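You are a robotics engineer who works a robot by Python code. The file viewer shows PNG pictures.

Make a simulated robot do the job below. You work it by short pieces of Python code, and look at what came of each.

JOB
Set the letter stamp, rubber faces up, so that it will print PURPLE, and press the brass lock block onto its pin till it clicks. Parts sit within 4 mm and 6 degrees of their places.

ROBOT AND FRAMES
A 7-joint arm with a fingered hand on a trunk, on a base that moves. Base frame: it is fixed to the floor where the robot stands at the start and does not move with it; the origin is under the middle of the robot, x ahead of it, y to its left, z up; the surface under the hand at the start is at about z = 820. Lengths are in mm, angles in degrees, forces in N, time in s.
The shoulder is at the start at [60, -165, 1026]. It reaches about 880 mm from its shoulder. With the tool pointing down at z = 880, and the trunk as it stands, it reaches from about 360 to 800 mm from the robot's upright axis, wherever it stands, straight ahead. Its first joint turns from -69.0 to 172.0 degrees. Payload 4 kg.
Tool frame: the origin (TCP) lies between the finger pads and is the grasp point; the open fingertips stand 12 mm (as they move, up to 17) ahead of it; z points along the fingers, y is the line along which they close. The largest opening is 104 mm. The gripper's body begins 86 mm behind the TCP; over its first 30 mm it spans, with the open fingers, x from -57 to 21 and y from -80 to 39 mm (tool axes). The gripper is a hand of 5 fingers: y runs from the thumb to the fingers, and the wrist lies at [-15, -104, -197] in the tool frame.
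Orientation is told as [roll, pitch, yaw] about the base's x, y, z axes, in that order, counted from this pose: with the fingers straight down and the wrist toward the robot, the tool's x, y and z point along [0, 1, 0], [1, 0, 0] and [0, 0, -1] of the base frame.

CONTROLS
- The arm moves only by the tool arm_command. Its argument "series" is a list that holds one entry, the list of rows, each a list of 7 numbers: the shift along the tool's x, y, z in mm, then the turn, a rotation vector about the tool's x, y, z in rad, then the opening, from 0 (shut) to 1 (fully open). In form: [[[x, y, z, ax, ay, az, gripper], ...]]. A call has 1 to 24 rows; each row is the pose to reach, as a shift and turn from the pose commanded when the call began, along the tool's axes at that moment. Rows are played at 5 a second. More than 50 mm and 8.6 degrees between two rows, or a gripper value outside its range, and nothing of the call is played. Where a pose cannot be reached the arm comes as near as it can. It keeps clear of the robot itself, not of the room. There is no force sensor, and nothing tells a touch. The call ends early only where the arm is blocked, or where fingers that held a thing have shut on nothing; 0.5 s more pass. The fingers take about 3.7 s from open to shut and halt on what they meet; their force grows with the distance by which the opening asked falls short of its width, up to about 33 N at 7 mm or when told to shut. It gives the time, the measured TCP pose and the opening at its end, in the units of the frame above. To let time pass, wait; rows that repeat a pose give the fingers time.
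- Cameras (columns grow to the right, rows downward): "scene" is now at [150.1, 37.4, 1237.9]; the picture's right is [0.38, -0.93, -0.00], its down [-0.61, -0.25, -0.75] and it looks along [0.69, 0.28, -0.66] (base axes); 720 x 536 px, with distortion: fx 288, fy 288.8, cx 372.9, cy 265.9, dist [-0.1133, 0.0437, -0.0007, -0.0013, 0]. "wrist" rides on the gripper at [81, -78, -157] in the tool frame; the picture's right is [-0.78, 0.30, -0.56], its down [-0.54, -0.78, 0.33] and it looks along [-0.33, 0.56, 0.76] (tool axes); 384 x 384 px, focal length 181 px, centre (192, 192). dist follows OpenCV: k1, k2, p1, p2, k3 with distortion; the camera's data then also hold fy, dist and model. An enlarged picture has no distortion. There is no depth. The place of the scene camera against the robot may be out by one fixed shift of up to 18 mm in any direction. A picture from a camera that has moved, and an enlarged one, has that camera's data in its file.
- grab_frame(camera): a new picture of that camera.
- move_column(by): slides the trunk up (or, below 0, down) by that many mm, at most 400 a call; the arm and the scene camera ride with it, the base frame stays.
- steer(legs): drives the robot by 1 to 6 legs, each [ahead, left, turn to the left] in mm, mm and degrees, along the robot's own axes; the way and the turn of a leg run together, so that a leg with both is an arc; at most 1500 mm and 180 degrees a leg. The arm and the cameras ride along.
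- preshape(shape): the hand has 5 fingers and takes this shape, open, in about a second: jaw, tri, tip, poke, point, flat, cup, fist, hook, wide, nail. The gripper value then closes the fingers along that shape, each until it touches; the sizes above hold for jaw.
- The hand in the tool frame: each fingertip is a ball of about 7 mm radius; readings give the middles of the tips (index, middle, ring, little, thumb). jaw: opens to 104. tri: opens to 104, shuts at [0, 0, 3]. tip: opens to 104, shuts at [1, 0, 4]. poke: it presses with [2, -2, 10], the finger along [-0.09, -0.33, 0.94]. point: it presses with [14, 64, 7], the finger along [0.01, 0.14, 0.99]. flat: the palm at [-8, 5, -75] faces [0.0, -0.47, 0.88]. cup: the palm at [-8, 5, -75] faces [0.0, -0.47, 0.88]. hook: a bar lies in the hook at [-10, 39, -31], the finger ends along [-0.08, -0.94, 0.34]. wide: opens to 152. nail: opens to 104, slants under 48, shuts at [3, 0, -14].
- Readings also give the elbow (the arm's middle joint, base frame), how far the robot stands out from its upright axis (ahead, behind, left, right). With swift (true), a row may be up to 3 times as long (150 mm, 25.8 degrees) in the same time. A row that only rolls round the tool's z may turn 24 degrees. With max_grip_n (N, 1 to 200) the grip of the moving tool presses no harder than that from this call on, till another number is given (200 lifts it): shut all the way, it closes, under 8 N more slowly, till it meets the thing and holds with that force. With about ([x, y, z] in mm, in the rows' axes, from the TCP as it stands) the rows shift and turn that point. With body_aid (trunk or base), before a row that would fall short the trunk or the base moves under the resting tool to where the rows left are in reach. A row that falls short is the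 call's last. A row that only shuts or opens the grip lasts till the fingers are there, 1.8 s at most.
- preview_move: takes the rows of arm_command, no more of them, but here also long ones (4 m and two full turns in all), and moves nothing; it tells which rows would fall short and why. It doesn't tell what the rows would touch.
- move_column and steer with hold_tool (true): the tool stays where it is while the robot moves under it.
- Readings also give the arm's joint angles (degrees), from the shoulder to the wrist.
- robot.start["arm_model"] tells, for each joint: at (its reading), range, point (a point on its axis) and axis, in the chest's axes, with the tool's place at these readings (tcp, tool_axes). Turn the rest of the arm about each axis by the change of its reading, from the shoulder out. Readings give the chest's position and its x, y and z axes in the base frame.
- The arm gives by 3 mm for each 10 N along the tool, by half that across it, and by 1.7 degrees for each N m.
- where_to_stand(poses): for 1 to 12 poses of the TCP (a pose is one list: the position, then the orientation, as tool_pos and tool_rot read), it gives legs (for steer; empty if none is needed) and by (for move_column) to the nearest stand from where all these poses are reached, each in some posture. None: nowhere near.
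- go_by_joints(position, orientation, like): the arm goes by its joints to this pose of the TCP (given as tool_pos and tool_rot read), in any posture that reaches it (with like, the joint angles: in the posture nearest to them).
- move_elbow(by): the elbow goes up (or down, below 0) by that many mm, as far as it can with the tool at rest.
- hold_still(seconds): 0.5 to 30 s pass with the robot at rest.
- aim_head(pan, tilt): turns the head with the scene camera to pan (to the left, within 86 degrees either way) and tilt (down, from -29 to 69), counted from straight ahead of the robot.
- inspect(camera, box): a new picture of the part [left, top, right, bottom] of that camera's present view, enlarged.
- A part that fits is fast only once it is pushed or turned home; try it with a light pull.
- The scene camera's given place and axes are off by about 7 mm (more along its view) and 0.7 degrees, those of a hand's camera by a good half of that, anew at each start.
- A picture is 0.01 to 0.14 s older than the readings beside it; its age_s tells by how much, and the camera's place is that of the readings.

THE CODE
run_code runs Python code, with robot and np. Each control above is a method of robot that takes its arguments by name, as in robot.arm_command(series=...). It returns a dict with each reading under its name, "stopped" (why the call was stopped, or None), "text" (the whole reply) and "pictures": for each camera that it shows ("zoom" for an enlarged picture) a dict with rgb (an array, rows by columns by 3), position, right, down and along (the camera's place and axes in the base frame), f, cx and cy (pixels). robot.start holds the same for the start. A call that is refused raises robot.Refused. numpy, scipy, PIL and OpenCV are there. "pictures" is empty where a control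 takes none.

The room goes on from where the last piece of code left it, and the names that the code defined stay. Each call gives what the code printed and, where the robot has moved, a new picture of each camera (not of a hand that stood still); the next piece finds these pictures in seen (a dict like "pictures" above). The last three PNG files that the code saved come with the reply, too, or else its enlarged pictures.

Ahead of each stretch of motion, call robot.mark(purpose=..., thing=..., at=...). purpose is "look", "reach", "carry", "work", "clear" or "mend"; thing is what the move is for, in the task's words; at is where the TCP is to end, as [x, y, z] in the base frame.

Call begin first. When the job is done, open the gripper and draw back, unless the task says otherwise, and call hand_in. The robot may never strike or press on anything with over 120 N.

Request:
begin()

```text
The code runs in /workdir/runs/start0.
t: 0.0
tool_pos: [635.7, -32.1, 964.2]
tool_rot: [0.0, 0.0, 0.0]
grip_width: 103.8
shape: jaw
fingertips: [[7.2, 57.7, 2.9], [-11.6, 59.2, 3.5], [-29.1, 59.1, -0.2], [-42.8, 55.5, -18.9], [0.6, -58.7, 1.7]]
joint angles: [69.0, 7.4, -29.8, 88.4, 22.8, -112.3, 31.9]
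elbow: [380.6, -197.9, 919.8]
trunk travel left (down, up): [-521.0, 389.0]
robot x, y, heading: [0.2, -0.2, 0.2]
stands out: [712.0, 240.0, 240.0, 269.0]
chest position: [3.6, -1.8, 1025.8]
chest axes: [[1.0, 0.0, -0.0032], [0.0, 1.0, 0.0014], [0.0032, -0.0014, 1.0]]
head pan, tilt: [22.2, 41.3]
at 0 s; pictures: scene, wrist
```

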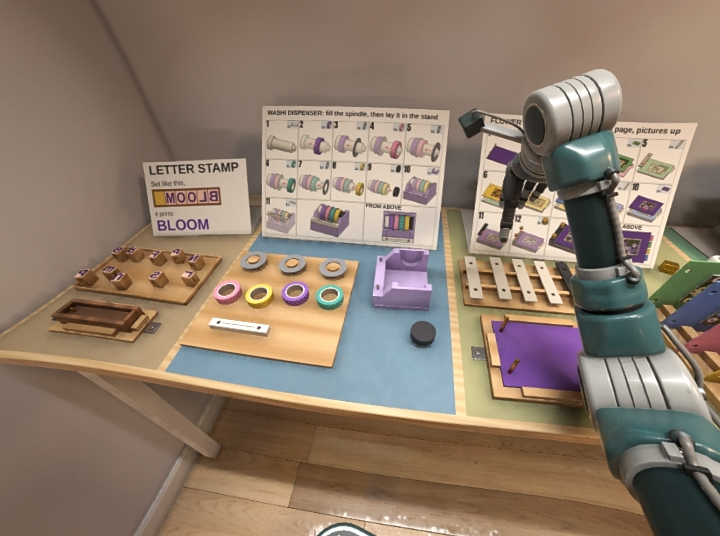

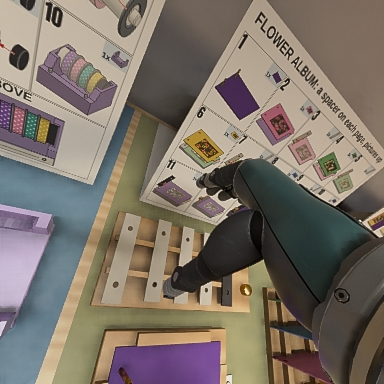

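```python
print(robot.start.keys())
print(robot.start['arm_model'])
for k,v in robot.start['pictures']['scene'].items():
    if k!='rgb': print(k,v)
r=robot.inspect(camera='scene',box=[130,150,260,250])
r=robot.inspect(camera='scene',box=[40,230,240,360])
```

```text
dict_keys(['stopped', 'text', 't', 'tool_pos', 'tool_rot', 'grip_width', 'shape', 'fingertips', 'joint angles', 'elbow', 'trunk travel left (down, up)', 'robot x, y, heading', 'stands out', 'chest position', 'chest axes', 'head pan, tilt', 'pictures', 'arm_model'])
{'at': [69.04, 7.43, -29.82, 88.36, 22.76, -112.34, 31.87], 'range': [[-66.0, 170.0], [-23.0, 147.0], [-147.0, 147.0], [2.0, 144.0], [-164.0, 164.0], [-115.0, 115.0], [-172.0, 172.0]], 'point': [[56.7, -93.6, 0.2], [56.7, -163.6, 0.3], [151.2, -176.8, -35.5], [379.3, -197.9, -103.5], [438.0, -150.5, -31.3], [523.8, -43.9, 137.8], [557.1, -44.0, 94.1]], 'axis': [[0.0, -1.0, 0.0014], [-0.3547, -0.0013, -0.935], [0.9271, -0.1298, -0.3515], [0.0714, -0.8596, 0.5059], [0.3943, 0.4902, 0.7773], [0.4203, -0.8484, 0.3218], [0.606, -0.0015, -0.7955]], 'slides': [False, False, False, False, False, False, False], 'tcp': [629.2, -29.3, -58.9], 'tool_axes': [[-0.0005, 1.0, -0.0022], [1.0, 0.0005, 0.0052], [0.0052, -0.0022, -1.0]]}
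position [ 150.1   37.4 1237.9]
right [ 0.3774 -0.9261 -0.0025]
down [-0.6142 -0.2483 -0.7491]
along [ 0.6931  0.2842 -0.6624]
f 288.0
cx 372.9
cy 265.9
fy 288.8
dist [-0.1133  0.0437 -0.0007 -0.0013  0.    ]
model radial
age_s 0.03
at 0 s; pictures: 002_zoom.png, 003_zoom.png
```

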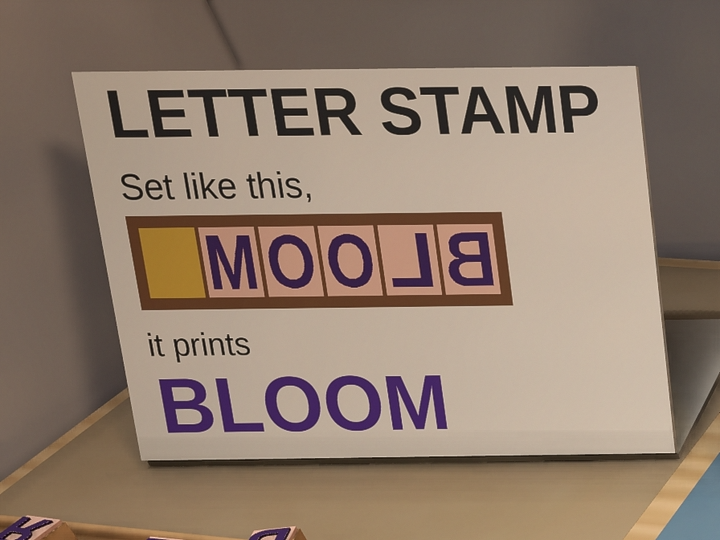

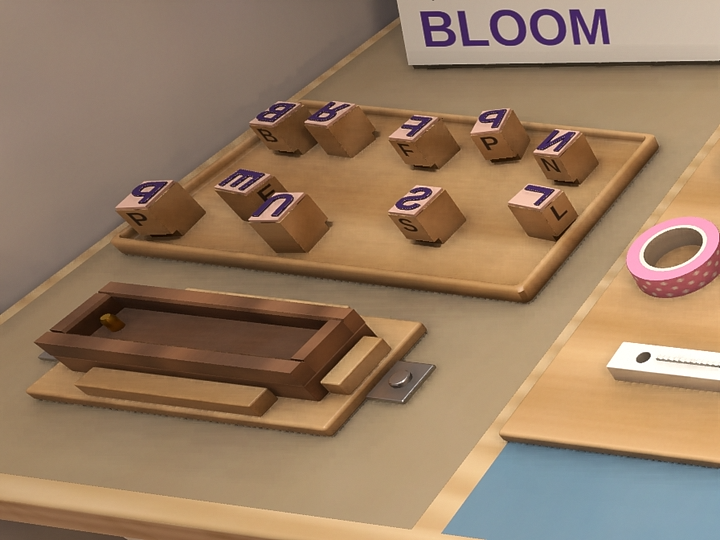

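```python
import cv2
from PIL import Image
from scipy.spatial.transform import Rotation as Rot
def ray(p,u,v):
    f=p['f']; fy=p.get('fy',f)
    if p.get('dist') is not None:
        K=np.array([[f,0,p['cx']],[0,fy,p['cy']],[0,0,1.]])
        x,y=cv2.undistortPointsIter(np.array([[[u,v]]],float),K,np.array(p['dist'],float),None,None,(3,100,1e-9))[0,0]
    else:
        x,y=(u-p['cx'])/f,(v-p['cy'])/fy
    d=np.array(p['right'])*x+np.array(p['down'])*y+np.array(p['along'])
    return np.array(p['position'],float),d/np.linalg.norm(d)
def onz(p,u,v,z):
    o,d=ray(p,u,v); return o+d*(z-o[2])/d[2]
def proj(p,P):
    P=np.atleast_2d(np.array(P,float))-np.array(p['position'])
    c=np.stack([P@np.array(p['right']),P@np.array(p['down']),P@np.array(p['along'])],1)
    f=p['f']; fy=p.get('fy',f)
    K=np.array([[f,0,p['cx']],[0,fy,p['cy']],[0,0,1.]])
    d=np.array(p['dist'],float) if p.get('dist') is not None else np.zeros(5)
    return cv2.projectPoints(c,np.zeros(3),np.zeros(3),K,d)[0][:,0]
np.set_printoptions(precision=1,suppress=True)
S0=robot.start['pictures']['scene']
for n,(u,v) in dict(holderL=(50,330),holderR=(133,341),trayFL=(74,288),trayFR=(185,304),trayBR=(221,258),edgeL=(0,362),edge1=(170,385),edge2=(458,425),edge3=(590,435),cardL=(152,236),cardR=(250,234)).items():
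    print(n,onz(S0,u,v,820))
r=robot.inspect(camera='scene',box=[0,230,130,380])
r=robot.inspect(camera='scene',box=[60,235,160,310])
print({k:v for k,v in r['pictures']['zoom'].items() if k!='rgb'})
```

```text
holderL [196.1 703.9 820. ]
holderR [240.  536.6 820. ]
trayFL [278.1 787.6 820. ]
trayFR [342.1 518.9 820. ]
trayBR [480.2 555.4 820. ]
edgeL [133.6 697.4 820. ]
edge1 [209.8 403.9 820. ]
edge2 [324.4 -17.9 820. ]
edge3 [ 374.7 -193.2  820. ]
cardL [478.2 803.6 820. ]
cardR [583.2 555.3 820. ]
{'position': array([ 150.1,   37.4, 1237.9]), 'right': array([ 0.4, -0.9, -0. ]), 'down': array([-0.6, -0.2, -0.7]), 'along': array([ 0.7,  0.3, -0.7]), 'f': 1852.2, 'cx': 2160.5, 'cy': 222.3, 'age_s': 0.03}
at 0 s; pictures: 004_zoom.png, 005_zoom.png
```

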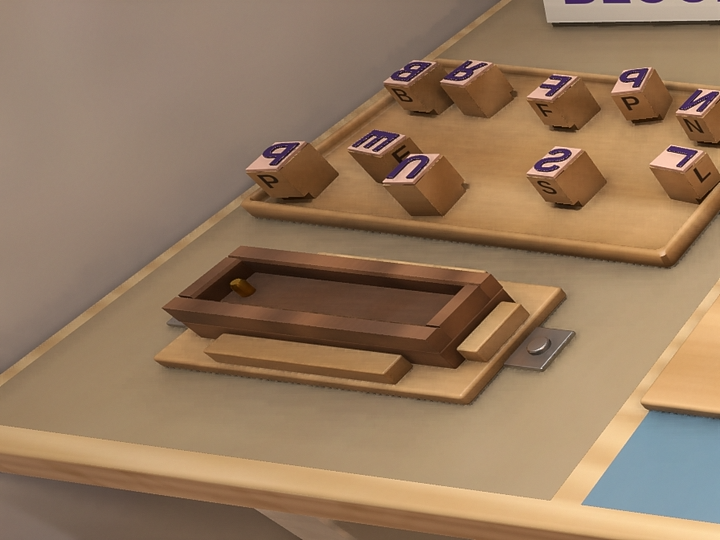

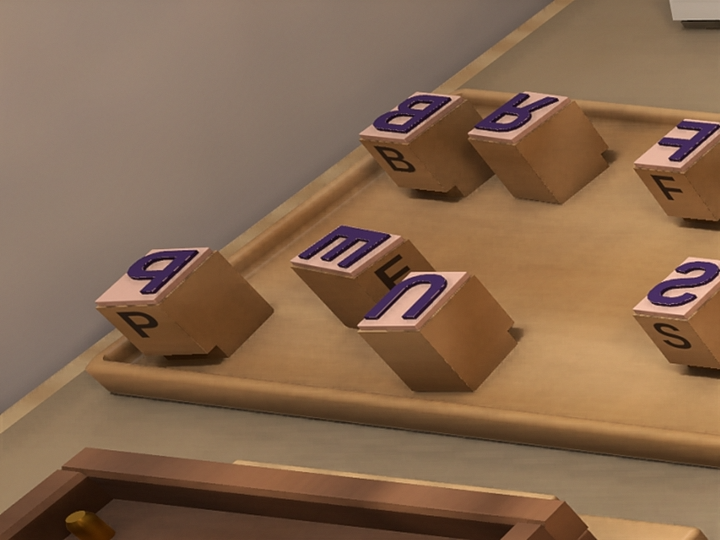

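```python
r=robot.inspect(camera='scene',box=[130,225,260,320])
r=robot.inspect(camera='scene',box=[440,230,720,440])
r=robot.inspect(camera='scene',box=[0,330,300,536])
for n,(u,v) in dict(a=(155,535),b=(222,405),c=(195,455)).items():
    print(n,onz(S0,u,v,0))
```

```text
a [-48.7 726.7   0. ]
b [357.2 831.8   0. ]
c [163. 790.   0.]
at 0 s; pictures: 006_zoom.png, 007_zoom.png, 008_zoom.png
```

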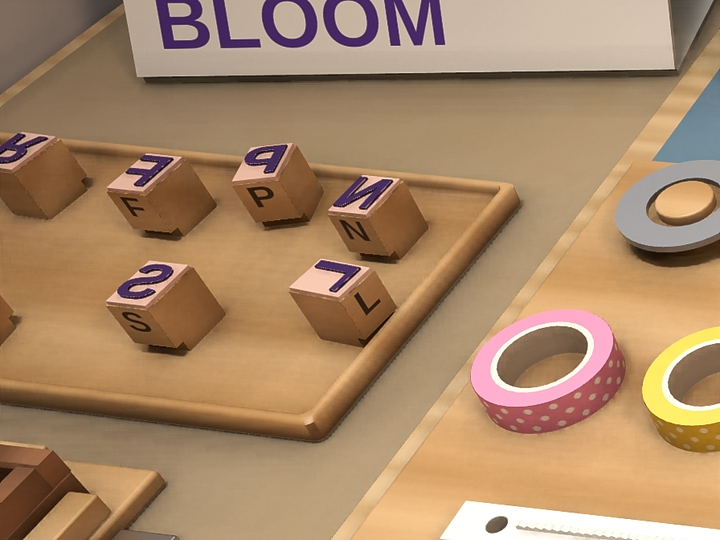

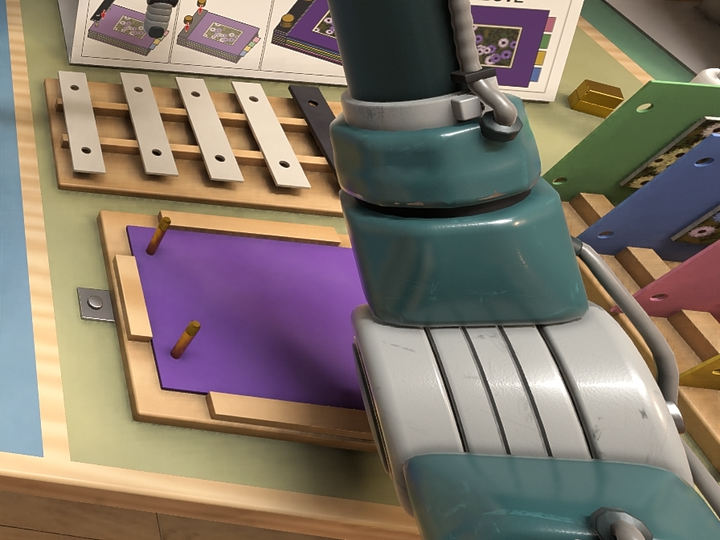

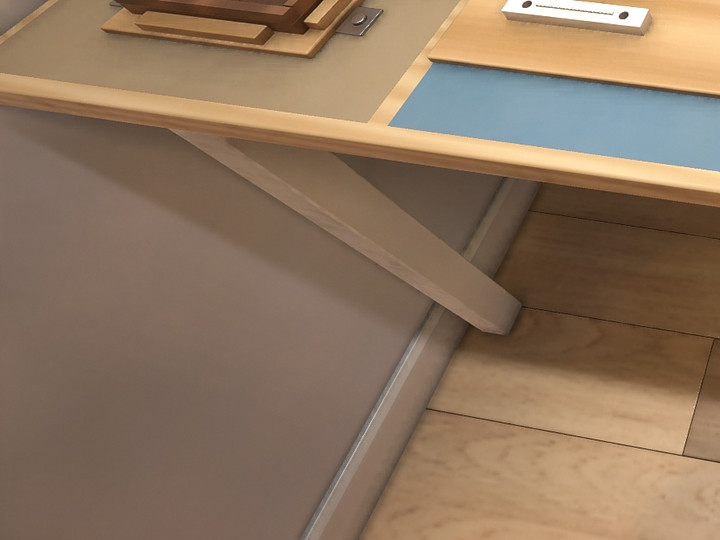

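```python
r=robot.inspect(camera='scene',box=[620,220,720,320])
r=robot.inspect(camera='scene',box=[650,250,694,283])
Zb=r['pictures']['zoom']
print(onz(S0,671,270,825))
r=robot.inspect(camera='wrist',box=[192,192,384,384])
```

```text
[ 824.6 -425.4  825. ]
at 0 s; pictures: 009_zoom.png, 010_zoom.png, 011_zoom.png
```

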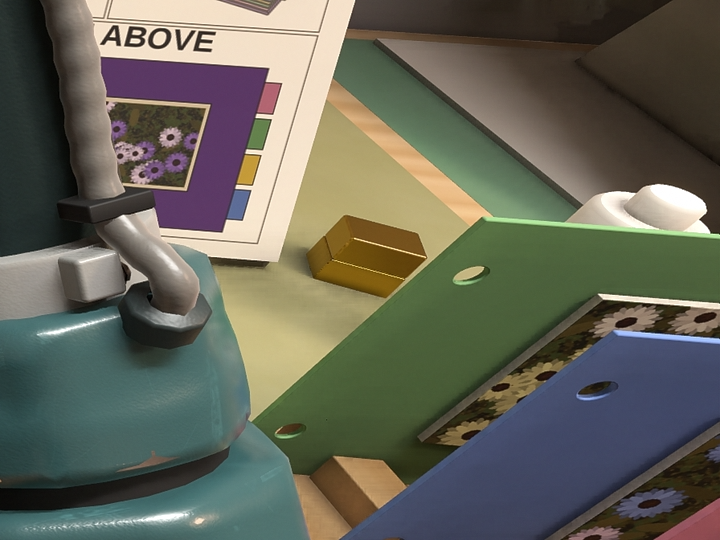

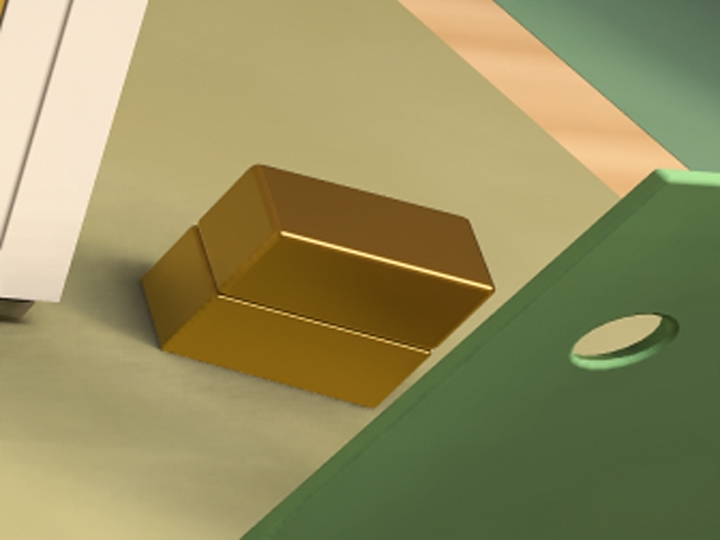

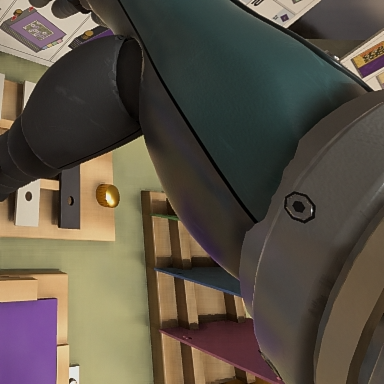

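```python
b=[onz(Zb,*q,820) for q in [(143,283),(163,350),(375,408)]]
print(b,np.linalg.norm(b[0]-b[1]),np.linalg.norm(b[2]-b[1]))
for z in (835,840,845,850):
    print(z,[onz(Zb,*q,z) for q in [(257,165),(282,232),(495,290),(468,217)]])
r=robot.inspect(camera='scene',box=[40,280,170,350]); Zh=r['pictures']['zoom']
print(Zh['rgb'].shape)
```

```text
[array([ 832.7, -406. ,  820. ]), array([ 815.8, -403.4,  820. ]), array([ 812.1, -427. ,  820. ])] 17.058438250058977 23.870374311455908
835 [array([ 846.5, -415.2,  835. ]), array([ 829.3, -412.8,  835. ]), array([ 825.1, -435.9,  835. ]), array([ 843.5, -439. ,  835. ])]
840 [array([ 837.8, -409.6,  840. ]), array([ 820.8, -407.2,  840. ]), array([ 816.7, -430.1,  840. ]), array([ 834.9, -433.1,  840. ])]
845 [array([ 829.2, -403.9,  845. ]), array([ 812.4, -401.6,  845. ]), array([ 808.3, -424.2,  845. ]), array([ 826.3, -427.2,  845. ])]
850 [array([ 820.5, -398.3,  850. ]), array([ 804., -396.,  850.]), array([ 799.9, -418.3,  850. ]), array([ 817.7, -421.3,  850. ])]
(540, 720, 3)
at 0 s; pictures: 012_zoom.png
```

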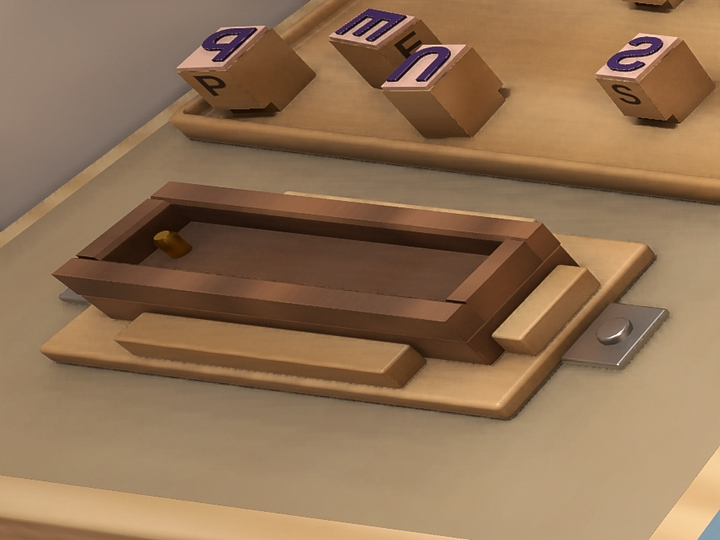

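```python
TH=np.radians(15.0)
def uv(P,th=None):
    th=TH if th is None else th
    P=np.array(P,float); c,s=np.cos(th),np.sin(th)
    Q=P.copy(); Q[...,0]=c*P[...,0]+s*P[...,1]; Q[...,1]=-s*P[...,0]+c*P[...,1]; return Q
def xy(Q,th=None):
    return uv(Q,-(TH if th is None else th))
def onplane(p,u,v,n,d0):
    o,d=ray(p,u,v); n=np.array(n,float); return o+d*(d0-o@n)/(d@n)
U=xy([1,0,0]);V=xy([0,1,0])
for n,(bot,top) in dict(stampL=((152,236),(143,162)),stampR=((250,234),(246,158)),washiL=((262,237),(263,106)),washiR=((437,249),(450,111)),flowL=((469,251),(484,114)),flowR=((653,268),(698,123))).items():
    b=uv(onz(S0,*bot,822)); t=uv(onplane(S0,*top,V,b[1])); print(n,b,t)
print('leg',uv(onz(S0,213,457,0)),uv(onz(S0,221,447,0)))
print('skirt',uv(onz(S0,157,535,0)),uv(onz(S0,225,403,0)))
r=robot.inspect(camera='scene',box=[0,230,130,380]);Z=r['pictures']['zoom']
print('table left edge',[uv(onz(Z,*q,820)) for q in [(0,375),(240,198),(505,0)]])
for n,q in dict(P1=(274,156),E=(376,141),U=(412,168),S=(553,161),L=(677,160),B=(411,72),R=(466,73),F=(552,89),P2=(633,80),N=(699,102)).items():
    print(n,uv(onz(Z,*q,850)))
print('holder top',[uv(onz(Z,*q,845)) for q in [(163,307),(240,246),(489,274),(426,341)]])
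print('P1 top',[uv(onz(Zh,*q,850)) for q in [(177,70),(238,65),(268,27),(208,29)]])
print('brass',uv([822,-416,820]), 'tcp',uv(robot.start['tool_pos']))
```

```text
stampL [667.4 649.4 822. ] [752.2 649.4 987. ]
stampR [704.4 383.6 822. ] [782.9 383.6 989.3]
washiL [695.4 346.5 822. ] [ 852.8  346.5 1089.6]
washiR [698.8 -85.  822. ] [ 845.5  -85.  1089.4]
flowL [ 700.8 -160.3  822. ] [ 851.1 -160.3 1086.1]
flowR [ 692.7 -591.   822. ] [ 841.  -591.  1089.2]
leg [366.4 647.3   0. ] [404.  633.6   0. ]
skirt [141.6 708.1   0. ] [570.7 702.    0. ]
table left edge [array([353.4, 701.6, 820. ]), array([480. , 700.8, 820. ]), array([694.4, 702.1, 820. ])]
P1 [489.8 663.5 850. ]
E [509. 615. 850.]
U [490.6 574.2 850. ]
S [506.  496.9 850. ]
L [515.7 425.3 850. ]
B [572.1 649.5 850. ]
R [575.5 613.  850. ]
F [567.2 545.5 850. ]
P2 [582.  500.2 850. ]
N [566.6 444.6 850. ]
holder top [array([386.9, 623.3, 845. ]), array([428.3, 623.9, 845. ]), array([427.1, 474.8, 845. ]), array([384.4, 472.9, 845. ])]
P1 top [array([476.6, 668.1, 850. ]), array([482. , 647.1, 850. ]), array([503.1, 655.4, 850. ]), array([499.1, 678.3, 850. ])]
brass [ 686.3 -614.6  820. ] tcp [ 605.7 -195.5  964.2]
at 0 s; pictures: 013_zoom.png
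```

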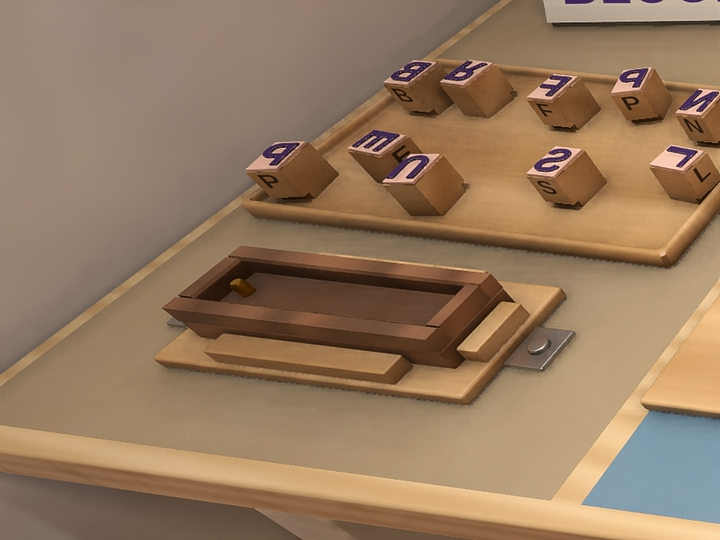

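```python
from scipy.optimize import least_squares, minimize
AM=robot.start['arm_model']
Q0=np.array(AM['at']);RNG=np.array(AM['range']);PT=np.array(AM['point']);AX=np.array(AM['axis']);AX/=np.linalg.norm(AX,axis=1)[:,None]
TCP0=np.array(AM['tcp']);TA0=np.array(AM['tool_axes']).T
RB=np.array([[0,1,0],[1,0,0],[0,0,-1.]]).T
def rod(a,t):
    K=np.array([[0,-a[2],a[1]],[a[2],0,-a[0]],[-a[1],a[0],0]]); return np.eye(3)+np.sin(t)*K+(1-np.cos(t))*K@K
def fk(q,full=False):
    R=np.eye(3);t=np.zeros(3);pts=[];axs=[]
    for i in range(7):
        pts.append(R@PT[i]+t);axs.append(R@AX[i])
        Ri=rod(AX[i],np.radians(q[i]-Q0[i]))
        t=t+R@(PT[i]-Ri@PT[i]);R=R@Ri
    if full: return R@TCP0+t,R@TA0,np.array(pts),np.array(axs)
    return R@TCP0+t,R@TA0
def rpy2R(r): return Rot.from_euler('xyz',r,degrees=True).as_matrix()@RB
def R2rpy(R): return Rot.from_matrix(R@RB.T).as_euler('xyz',degrees=True)
def Rz(d): return Rot.from_euler('z',d,degrees=True).as_matrix()
def Rx(d): return Rot.from_euler('x',d,degrees=True).as_matrix()
def Ry(d): return Rot.from_euler('y',d,degrees=True).as_matrix()
MID=RNG.mean(1);HR=(RNG[:,1]-RNG[:,0])/2
def ik(p,R,q,iters=150,w=0.3):
    q=np.array(q,float)
    for it in range(iters):
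        pp,RR,pts,axs=fk(q,True)
        e=np.r_[(p-pp)/300,Rot.from_matrix(R@RR.T).as_rotvec()]
        J=np.vstack([np.cross(axs,pp-pts).T/300,axs.T])
        Jp=J.T@np.linalg.inv(J@J.T+1e-4*np.eye(6))
        g=-((q-MID)/HR)**5*(w if it<iters-15 else 0)
        dq=Jp@e+(np.eye(7)-Jp@J)@g
        m=np.abs(dq).max()
        if m>0.2:dq*=0.2/m
        q=np.clip(q+np.degrees(dq),RNG[:,0],RNG[:,1])
    pp,RR=fk(q)
    return q,np.linalg.norm(p-pp)+300*np.linalg.norm(Rot.from_matrix(R@RR.T).as_rotvec())
def margin(q): return np.minimum(q-RNG[:,0],RNG[:,1]-q).min()
poses=dict(P1=([488,658,845],18),P2=([580,498,845],10),place0=([405,495,850],0),place6=([405,600,850],0),E=([508,612,845],95),L=([515,425,845],90),mid=([440,520,900],135),p180=([405,512,850],180),p180h=([405,530,900],180))
import time
t0=time.time()
for bu,bv,hd,cz in [(0,380,0,1200),(0,380,0,1350),(40,380,0,1350),(40,380,30,1250),(40,380,30,1350),(40,330,45,1300),(40,380,45,1400)]:
    q=Q0.copy(); out=[]
    for n,(P,yw) in poses.items():
        Rc=Rz(hd); p=Rc.T@(np.array(P)-[bu,bv,cz]); R=Rc.T@Rz(yw)@RB
        q,e=ik(p,R,q,80); out.append(f'{n}:{margin(q):.0f}/{e:.0f}')
    print(bu,bv,hd,cz,out,q)
print(time.time()-t0)
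```

```text
0 380 0 1200 ['P1:13/0', 'P2:34/0', 'place0:18/0', 'place6:17/0', 'E:23/0', 'L:50/0', 'mid:33/0', 'p180:20/0', 'p180h:18/0'] [  77.7   -2.3  -91.    68.3  113.9  -97.2 -108.1]
0 380 0 1350 ['P1:8/0', 'P2:27/0', 'place0:30/0', 'place6:15/0', 'E:13/0', 'L:41/0', 'mid:28/0', 'p180:15/0', 'p180h:15/0'] [  61.    -7.9  -90.8   50.6   97.6  -93.6 -121.4]
40 380 0 1350 ['P1:10/0', 'P2:30/0', 'place0:29/0', 'place6:15/0', 'E:19/0', 'L:46/0', 'mid:32/0', 'p180:19/0', 'p180h:19/0'] [  59.9   -4.   -92.5   62.5   97.6  -90.5 -113.6]
40 380 30 1250 ['P1:25/0', 'P2:34/0', 'place0:15/0', 'place6:16/0', 'E:51/0', 'L:36/0', 'mid:38/0', 'p180:32/0', 'p180h:30/0'] [ 65.8  37.9 -83.8  97.8 107.3 -85.1 -93.8]
40 380 30 1350 ['P1:35/0', 'P2:46/0', 'place0:30/0', 'place6:25/0', 'E:53/0', 'L:49/0', 'mid:48/0', 'p180:35/0', 'p180h:33/0'] [  54.4   33.5  -82.5   87.1   98.3  -82.  -102.1]
40 330 45 1300 ['P1:30/0', 'P2:36/0', 'place0:22/0', 'place6:20/0', 'E:54/0', 'L:38/0', 'mid:40/0', 'p180:36/0', 'p180h:34/0'] [ 54.   47.  -75.5  95.6 102.5 -80.5 -93.9]
40 380 45 1400 ['P1:42/0', 'P2:51/0', 'place0:33/0', 'place6:30/0', 'E:64/0', 'L:53/0', 'mid:48/0', 'p180:41/0', 'p180h:39/0'] [  39.2   47.5  -71.1   89.2   94.9  -76.  -104.6]
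0.9428772926330566
at 0 s; pictures: none, as the robot has not moved
```

```python
# keep sharp pictures of the start view for later triangulation
ST={}
for n,b in dict(a=[40,280,170,350],b=[60,235,160,310],c=[130,235,230,310],br=[650,250,694,283]).items():
    ST[n]=robot.inspect(camera='scene',box=b)['pictures']['zoom']
def leg_to(cur,tgt):
    d=np.array(tgt[:2])-np.array(cur[:2]); th=tgt[2]-cur[2]
    v=(Rz(-(cur[2]+th/2))@np.r_[d,0])[:2]/np.sinc(np.radians(th)/2/np.pi)
    return [float(v[0]),float(v[1]),float(th)]
tg=np.r_[xy([30,365,0])[:2],37]
leg=leg_to(robot.start['robot x, y, heading'],tg);print(tg,leg)
end=np.r_[tg[:2],0]+Rz(37)@np.array([635.7,-32.1,1224])
robot.mark(purpose='reach',thing='letter stamp',at=end.tolist())
r=robot.move_column(by=260);print(r['text'])
r=robot.steer(legs=[leg]);print(r['text'])
r=robot.aim_head(pan=0,tilt=62);print(r['text'])
Image.fromarray(r['pictures']['scene']['rgb']).save('a.png') if r['pictures'] else None
```

```text
[-65.5 360.3  37. ] [53.6510190127252, 368.9586259734531, 36.8]
t: 3.7
tool_pos: [635.8, -33.5, 1222.0]
tool_rot: [0.1, 0.0, 0.0]
grip_width: 103.8
shape: jaw
fingertips: [[7.2, 57.7, 2.9], [-11.6, 59.2, 3.5], [-29.1, 59.1, -0.2], [-42.8, 55.5, -18.9], [0.6, -58.7, 1.7]]
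joint angles: [69.0, 7.5, -29.8, 88.4, 22.8, -112.4, 31.9]
elbow: [380.8, -200.6, 1179.2]
trunk travel left (down, up): [-781.0, 129.0]
robot x, y, heading: [0.2, -0.2, 0.2]
stands out: [712.0, 240.0, 240.0, 270.0]
chest position: [3.7, -1.5, 1284.8]
chest axes: [[1.0, 0.0, -0.0033], [0.0, 1.0, 0.0014], [0.0033, -0.0014, 1.0]]
head pan, tilt: [22.2, 41.3]
t: 6.6
tool_pos: [473.6, 702.3, 1223.7]
tool_rot: [0.1, 0.2, 36.0]
grip_width: 103.8
shape: jaw
fingertips: [[7.2, 57.7, 2.9], [-11.6, 59.2, 3.5], [-29.1, 59.1, -0.2], [-42.8, 55.5, -18.9], [0.6, -58.7, 1.7]]
joint angles: [69.1, 7.4, -29.8, 88.4, 22.9, -112.5, 31.9]
elbow: [366.0, 418.9, 1179.4]
trunk travel left (down, up): [-781.0, 129.0]
robot x, y, heading: [-60.1, 355.8, 35.9]
stands out: [712.0, 240.0, 240.0, 269.0]
chest position: [-56.4, 355.8, 1286.2]
chest axes: [[0.8099, 0.5866, -0.0033], [-0.5866, 0.8099, 0.001], [0.0033, 0.0011, 1.0]]
head pan, tilt: [22.2, 41.3]
t: 7.9
tool_pos: [474.0, 702.0, 1223.8]
tool_rot: [0.1, 0.2, 35.9]
grip_width: 103.8
shape: jaw
fingertips: [[7.2, 57.7, 2.9], [-11.6, 59.2, 3.5], [-29.1, 59.1, -0.2], [-42.8, 55.5, -18.9], [0.6, -58.7, 1.7]]
joint angles: [69.1, 7.4, -29.8, 88.4, 22.9, -112.5, 31.9]
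elbow: [365.7, 419.5, 1183.3]
trunk travel left (down, up): [-781.0, 129.0]
robot x, y, heading: [-60.2, 356.1, 35.9]
stands out: [712.0, 240.0, 240.0, 270.0]
chest position: [-56.2, 355.7, 1286.2]
chest axes: [[0.8099, 0.5865, -0.0033], [-0.5865, 0.8099, 0.0014], [0.0034, 0.0008, 1.0]]
head pan, tilt: [0.0, 62.0]
at 8 s; pictures: scene, wrist, 015_zoom.png, 016_zoom.png, 017_zoom.png
```

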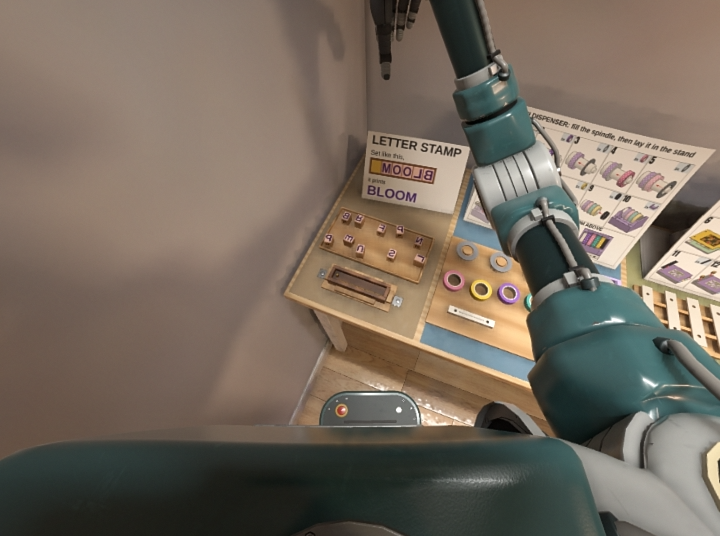

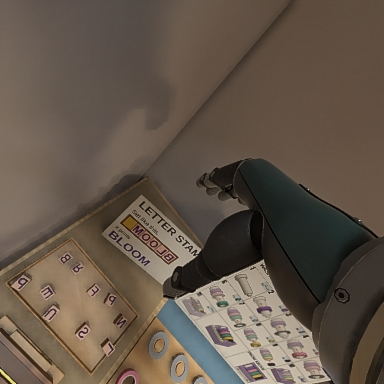

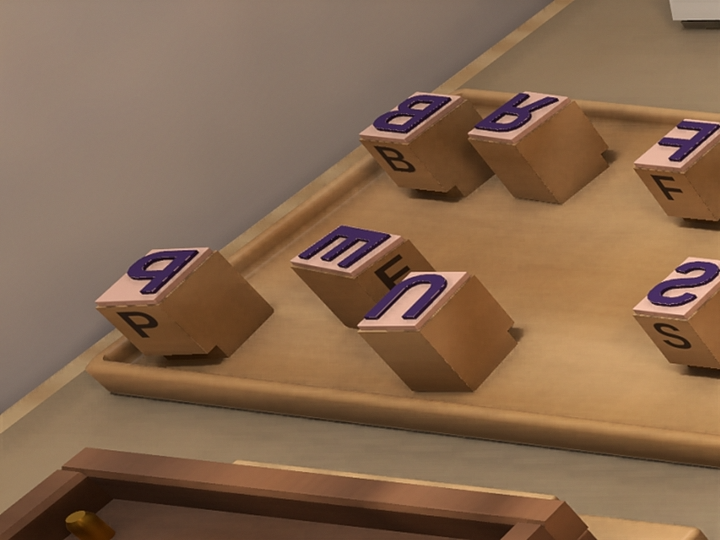

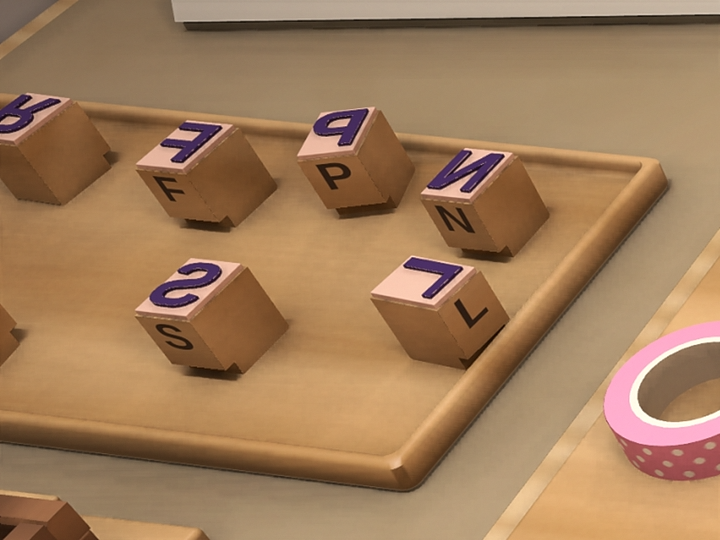

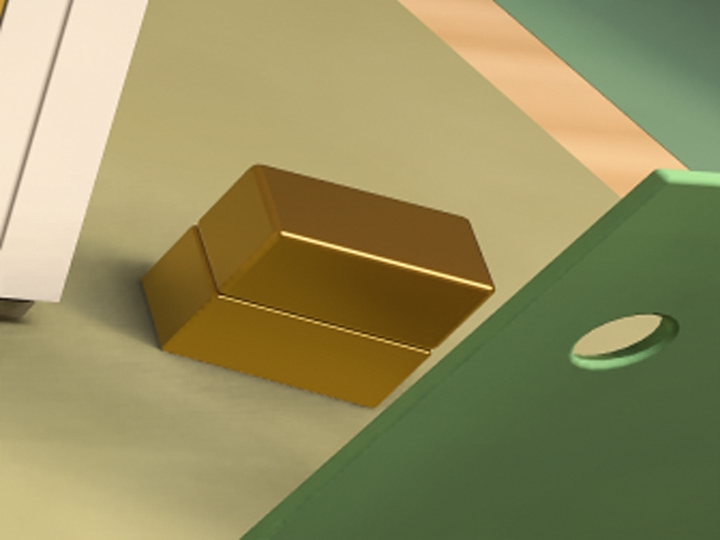

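```python
S1=seen['scene'];W1=seen['wrist'];last=r
def zoom(cam,box): return robot.inspect(camera=cam,box=[int(round(b)) for b in box])['pictures']['zoom']
print({k:v for k,v in S1.items() if k!='rgb'})
A=zoom('scene',[312,198,392,258]);B=zoom('scene',[366,214,442,271]);C=zoom('scene',[316,252,404,318])
```

```text
{'position': array([  47.2,  430. , 1464.3]), 'right': array([ 0.6, -0.8, -0. ]), 'down': array([-0.7, -0.5, -0.5]), 'along': array([ 0.4,  0.3, -0.9]), 'f': 288.0, 'cx': 372.9, 'cy': 265.9, 'fy': 288.8, 'dist': array([-0.1,  0. , -0. , -0. ,  0. ]), 'model': 'radial', 'age_s': 0.046}
at 8 s; pictures: 022_zoom.png, 023_zoom.png, 024_zoom.png
```

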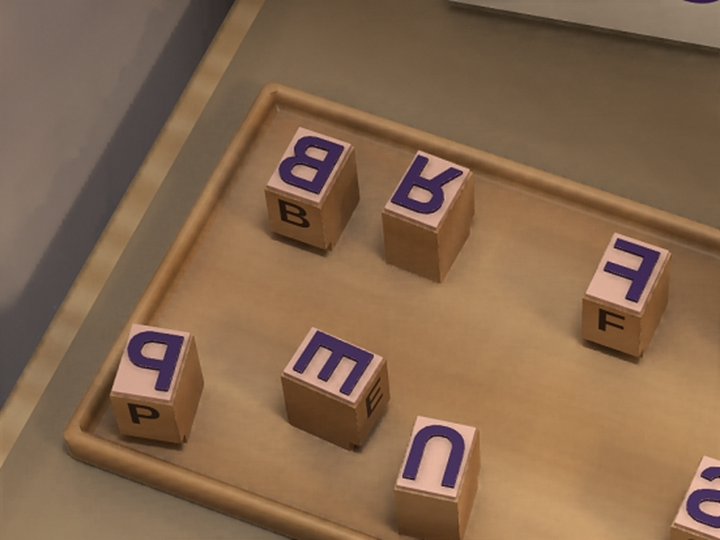

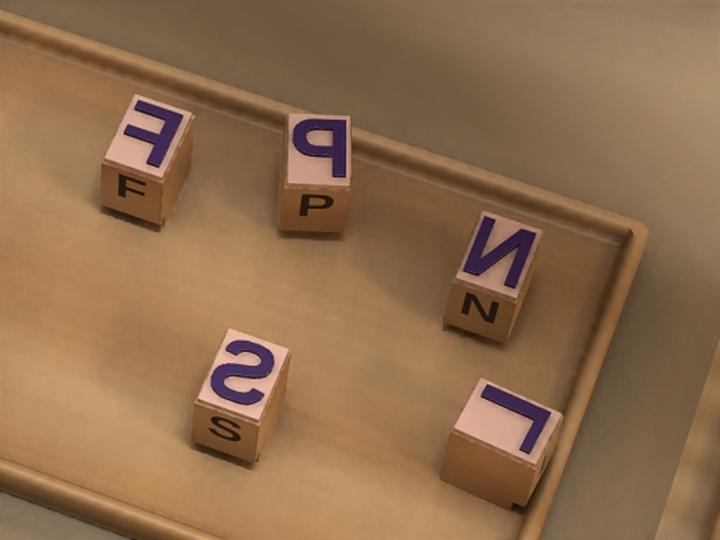

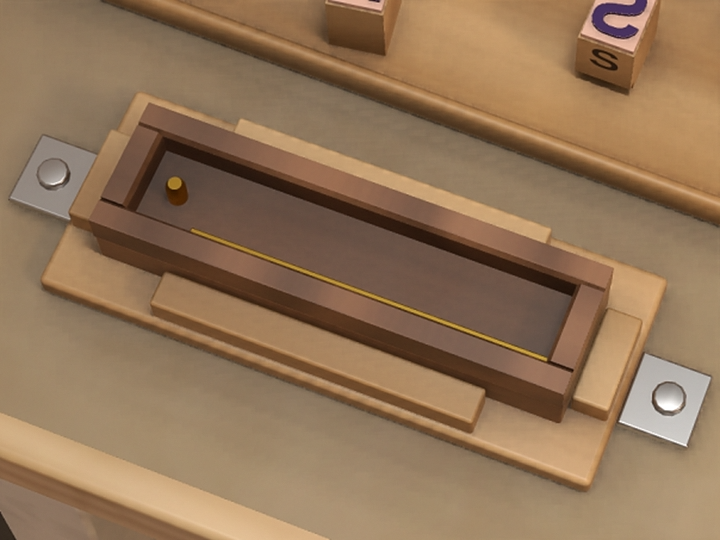

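```python
def tri(obs):
    M=np.zeros((3,3));b=np.zeros(3);rs=[]
    for p,q in obs:
        o,d=ray(p,*q);N=np.eye(3)-np.outer(d,d);M+=N;b+=N@o;rs.append((o,N))
    P=np.linalg.solve(M,b);return P,max(np.linalg.norm(N@(P-o)) for o,N in rs)
prs={'P1bl':[(A,(131,324)),(ST['b'],(137,249))],'P1br':[(A,(188,332)),(ST['b'],(208,248))],'P1fr':[(A,(170,401)),(ST['b'],(163,299))],'P1fl':[(A,(112,392)),(ST['b'],(96,302))],
'P2fr':[(B,(350,185)),(ST['c'],(352,150))],'P2fl':[(B,(287,183)),(ST['c'],(298,154))],'P2br':[(B,(350,115)),(ST['c'],(375,107))],
'Lfl':[(B,(454,429)),(ST['c'],(371,292))],'Lfr':[(B,(535,466)),(ST['c'],(434,306))],
'Hfl':[(C,(89,220)),(ST['a'],(52,274))],'Hbl':[(C,(149,103)),(ST['a'],(167,182))],'Hbr':[(C,(613,268)),(ST['a'],(541,222))],'Hfr':[(C,(565,398)),(ST['a'],(446,322))],
'pin':[(C,(174,184)),(ST['a'],(165,236))],'floorbl':[(C,(166,150)),(ST['a'],(191,220))],
'plFR':[(C,(688,446)),(ST['a'],(621,369))],'plBR':[(C,(711,375)),(ST['a'],(668,309))]}
for n,o in prs.items():
    P,e=tri(o);print(n,uv(P),round(e,1))
Wz=zoom('wrist',[0,224,160,384])
T=zoom('scene',[350,10,440,90])
def TR(r): return np.array(r['tool_pos'],float),rpy2R(r['tool_rot'])
p,R=TR(last)
print(proj(T,[p+R@np.array(f) for f in last['fingertips']]))
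```

```text
P1bl [493.3 659.8 861.6] 2.7
P1br [499.3 645.2 857.6] 2.3
P1fr [478.3 641.  855.6] 1.6
P1fl [473.7 656.7 857.5] 2.1
P2fr [567.1 479.7 858.2] 1.9
P2fl [562.4 495.7 858.1] 1.4
P2br [589.1 486.9 858.2] 1.9
Lfl [506.1 431.3 857.1] 1.6
Lfr [503.  408.9 857.1] 1.7
Hfl [382.8 607.1 855.7] 2.3
Hbl [422.9 606.5 856.8] 2.4
Hbr [422.3 461.9 856.2] 1.9
Hfr [381.1 461.4 855.3] 1.8
pin [403.5 590.  852.6] 2.1
floorbl [415.8 599.1 845.3] 2.1
plFR [391.2 426.6 822.3] 2.7
plBR [414.7 427.1 823.2] 2.0
[[299.9 246.8]
 [366.4 246.6]
 [430.1 231.2]
 [489.6 155.3]
 [337.3 478.4]]
at 8 s; pictures: 025_zoom.png, 026_zoom.png
```

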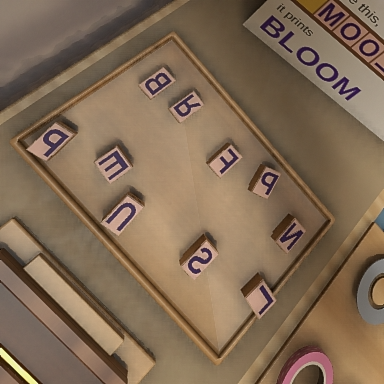

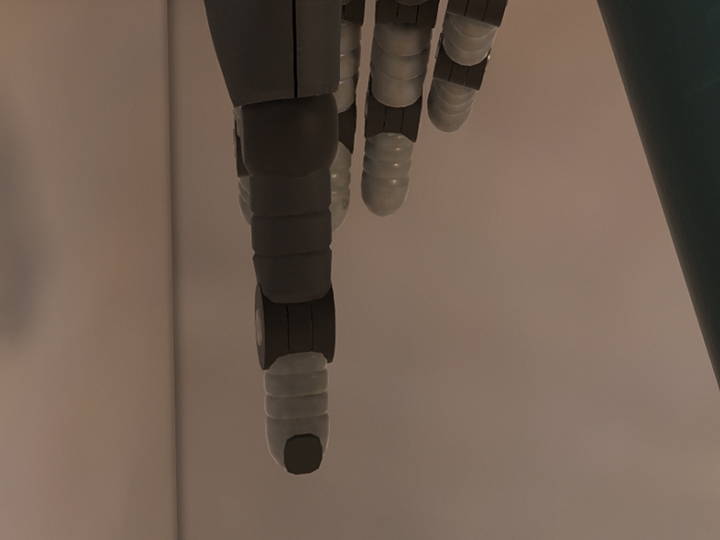

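```python
from scipy.spatial.transform import Slerp
from scipy.interpolate import CubicSpline, PchipInterpolator
LOG=[dict(r=last,tag='arr',scene=S1,wrist=W1)]
W1z=[zoom('wrist',b) for b in ([0,256,64,320],[40,240,104,304],[70,280,140,360])]
def Rt(yaw,tilt=0,pitch=0):
    # yaw against the table; tilt>0 leans the hand to its right (little-finger side) about the pinch line
    return Rz(np.degrees(TH)+yaw)@Rx(tilt)@Ry(pitch)@RB
def plan(wps,start=None,step=40,ang=7.5,ease=True,nmin=1):
    # wps: (pos,R,grip); corners are rounded by a shape-keeping spline
    p0,R0=TR(last) if start is None else start
    P=[p0]+[np.array(w[0],float) for w in wps];Rs=Rot.from_matrix([R0]+[w[1] for w in wps]);G=[GR]+[w[2] for w in wps]
    L=[0]
    for i in range(len(wps)):
        L.append(L[-1]+max(np.linalg.norm(P[i+1]-P[i])/step,np.degrees((Rs[i].inv()*Rs[i+1]).magnitude())/ang,0.3 if len(wps)==1 else 1.0))
    L=np.array(L);f=PchipInterpolator(L,np.array(P));sl=Slerp(L,Rs)
    n=max(nmin,int(np.ceil(L[-1]))+(1 if ease and L[-1]>1.5 else 0))
    while True:
        w=np.ones(n)
        if ease and n>2: w[0]=w[-1]=0.5
        s=np.clip(np.cumsum(w)/w.sum()*L[-1],0,L[-1])
        ps=np.vstack([p0,f(s)]);rs=Rot.concatenate([Rs[0],sl(s)])
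        if np.linalg.norm(np.diff(ps,axis=0),axis=1).max()<49.5 and np.degrees((rs[:-1].inv()*rs[1:]).magnitude()).max()<8.45: break
        n+=1
    g=np.interp(s,L,G)
    return [list(map(float,np.r_[R0.T@(ps[i+1]-p0),(Rs[0].inv()*rs[i+1]).as_rotvec(),g[i]])) for i in range(n)]
GR=1.0
def show(r):
    p,R=TR(r)
    print('t',r['t'],'uv',uv(p),'rot',np.array(r['tool_rot'])-[0,0,np.degrees(TH)],'w',r['grip_width'],'stopped',r['stopped'])
    print(' q',r['joint angles'],'elbow',uv(r['elbow']),'tips',r['fingertips'])
def play(rows,tag='',**kw):
    global last,GR
    r=robot.arm_command(series=[rows],**kw);last=r;GR=rows[-1][6];show(r)
    LOG.append(dict(r=r,tag=tag));return r
def go(wps,tag='',step=40,ang=7.5,nmin=1,**kw): return play(plan(wps,step=step,ang=ang,nmin=nmin),tag,**kw)
tgt=xy([545,497,960])
robot.mark(purpose='reach',thing='letter P',at=xy([572,502,848]).tolist())
last=robot.preshape(shape='tip');show(last)
rows=plan([(tgt,Rt(17),0.45)])
print(robot.preview_move(series=[rows])['text'])
r=play(rows,'hoverP2');print(r['text'])
```

```text
t 8.8 uv [ 639.4  555.2 1223.9] rot [ 0.1  0.2 20.9] w 102.2 stopped None
 q [69.1, 7.4, -29.8, 88.4, 22.9, -112.5, 31.9] elbow [ 461.8  310.6 1183.3] tips [[0.3, 56.8, 2.5], [-8.8, -2.5, -42.9], [-25.5, -8.0, -51.6], [-37.8, -9.3, -56.6], [0.6, -58.7, 1.7]]
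every row is in reach
fingertips at the last pose, as now bent (base frame): [[445.0, 651.0, 957.0], [398.0, 612.0, 1003.0], [403.0, 595.0, 1011.0], [408.0, 585.0, 1016.0], [346.0, 589.0, 958.0]]
t 11.7 uv [545.3 495.3 957.3] rot [ 0.1 -0.2 17.3] w 46.0 stopped None
 q [32.8, 25.4, -44.3, 113.6, 13.2, -93.7, 51.4] elbow [ 365.7  168.6 1028.5] tips [[0.5, 30.4, 3.8], [-8.9, -3.8, -46.2], [-26.0, -7.0, -54.4], [-36.2, -8.0, -62.4], [0.6, -31.4, 3.0]]
t: 11.7
tool_pos: [398.5, 619.6, 957.3]
tool_rot: [0.1, -0.2, 32.3]
grip_width: 46.0
shape: tip
fingertips: [[0.5, 30.4, 3.8], [-8.9, -3.8, -46.2], [-26.0, -7.0, -54.4], [-36.2, -8.0, -62.4], [0.6, -31.4, 3.0]]
joint angles: [32.8, 25.4, -44.3, 113.6, 13.2, -93.7, 51.4]
elbow: [309.6, 257.5, 1028.5]
joints allow a turn about the tool's z of: [50.0, -230.0]
trunk travel left (down, up): [-781.0, 129.0]
robot x, y, heading: [-60.2, 356.0, 35.9]
stands out: [580.0, 240.0, 240.0, 376.0]
chest position: [-57.3, 354.0, 1284.7]
chest axes: [[0.8099, 0.5866, -0.0022], [-0.5866, 0.8099, 0.0019], [0.0029, -0.0002, 1.0]]
head pan, tilt: [0.0, 62.0]
at 12 s; pictures: scene, wrist, 027_zoom.png, 028_zoom.png, 029_zoom.png
```

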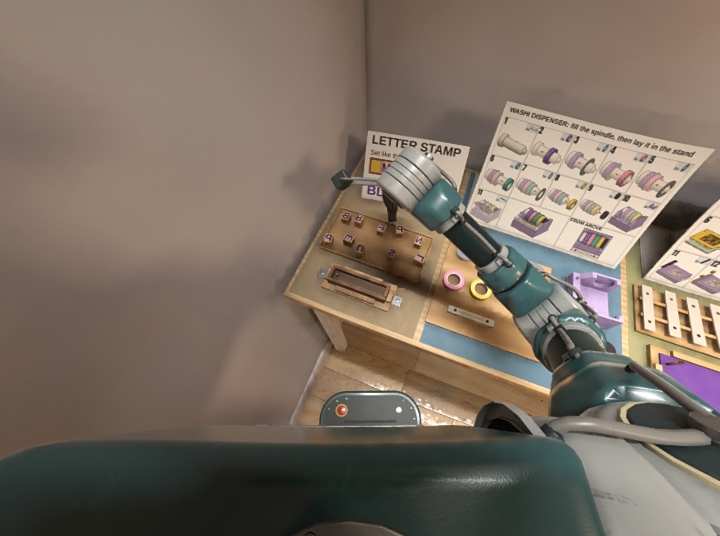

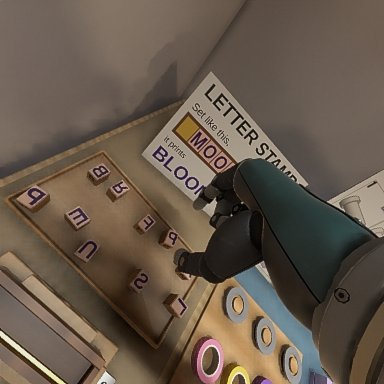

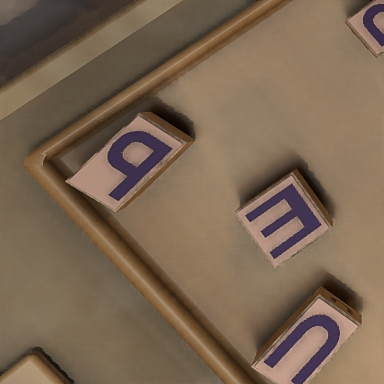

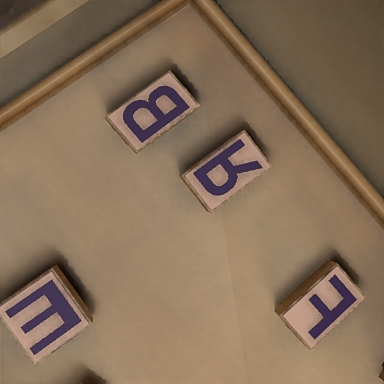

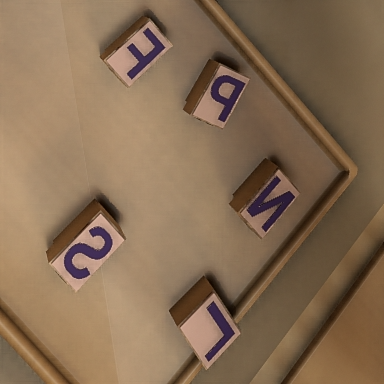

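```python
def mosaic(cam,box,s=6):
    W,H=(384,384) if cam=='wrist' else (720,540)
    tw,th=W//s,H//s;tiles=[]
    MW,MH=(384,384) if cam=='wrist' else (720,536)
    for y in range(box[1],box[3],th):
        for x in range(box[0],box[2],tw):
            x_=min(x,MW-tw);y_=min(y,MH-th)
            tiles.append(zoom(cam,[x_,y_,x_+tw,y_+th]))
    f=tiles[0]['f']
    ext=np.array([[(-t['cx'])/t['f'],(-t['cy'])/t['f'],(t['rgb'].shape[1]-t['cx'])/t['f'],(t['rgb'].shape[0]-t['cy'])/t['f']] for t in tiles])
    x0,y0=ext[:,:2].min(0);x1,y1=ext[:,2:].max(0)
    w,h=int(round((x1-x0)*f)),int(round((y1-y0)*f));out=np.zeros((h,w,3),np.uint8);cx,cy=-x0*f,-y0*f
    for t in tiles:
        k=f/t['f'];M=np.array([[k,0,cx-k*t['cx']],[0,k,cy-k*t['cy']]])
        im=cv2.warpAffine(t['rgb'],M,(w,h),borderMode=cv2.BORDER_REPLICATE);m=cv2.warpAffine(np.ones(t['rgb'].shape[:2],np.uint8),M,(w,h),flags=cv2.INTER_NEAREST)
        out[m>0]=im[m>0]
    d=dict(tiles[0]);d.update(rgb=out,cx=cx,cy=cy,cam=cam,r=last);return d
t0=time.time()
W2=mosaic('wrist',[0,128,256,384]);print(time.time()-t0,W2['rgb'].shape,W2['f'],W2['cx'],W2['cy'])
print(np.round(W2['right'],5).tolist(),W2['position'])
def save(im,name,mx=1100):
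    k=min(1,mx/max(im.shape[:2])); 
    if k<1: im=cv2.resize(im,None,fx=k,fy=k,interpolation=cv2.INTER_AREA)
    Image.fromarray(im).save(name)
save(W2['rgb'],'a.png',1536)
S2=zoom('scene',[320,190,440,280]);save(S2['rgb'],'b.png')
```

```text
4.948230266571045 (1536, 1536, 3) 1088.4 1152.0 384.0
[0.6623, -0.5014, 0.5568] [ 288.6  645.4 1114.1]
at 12 s; pictures: a.png, b.png
```

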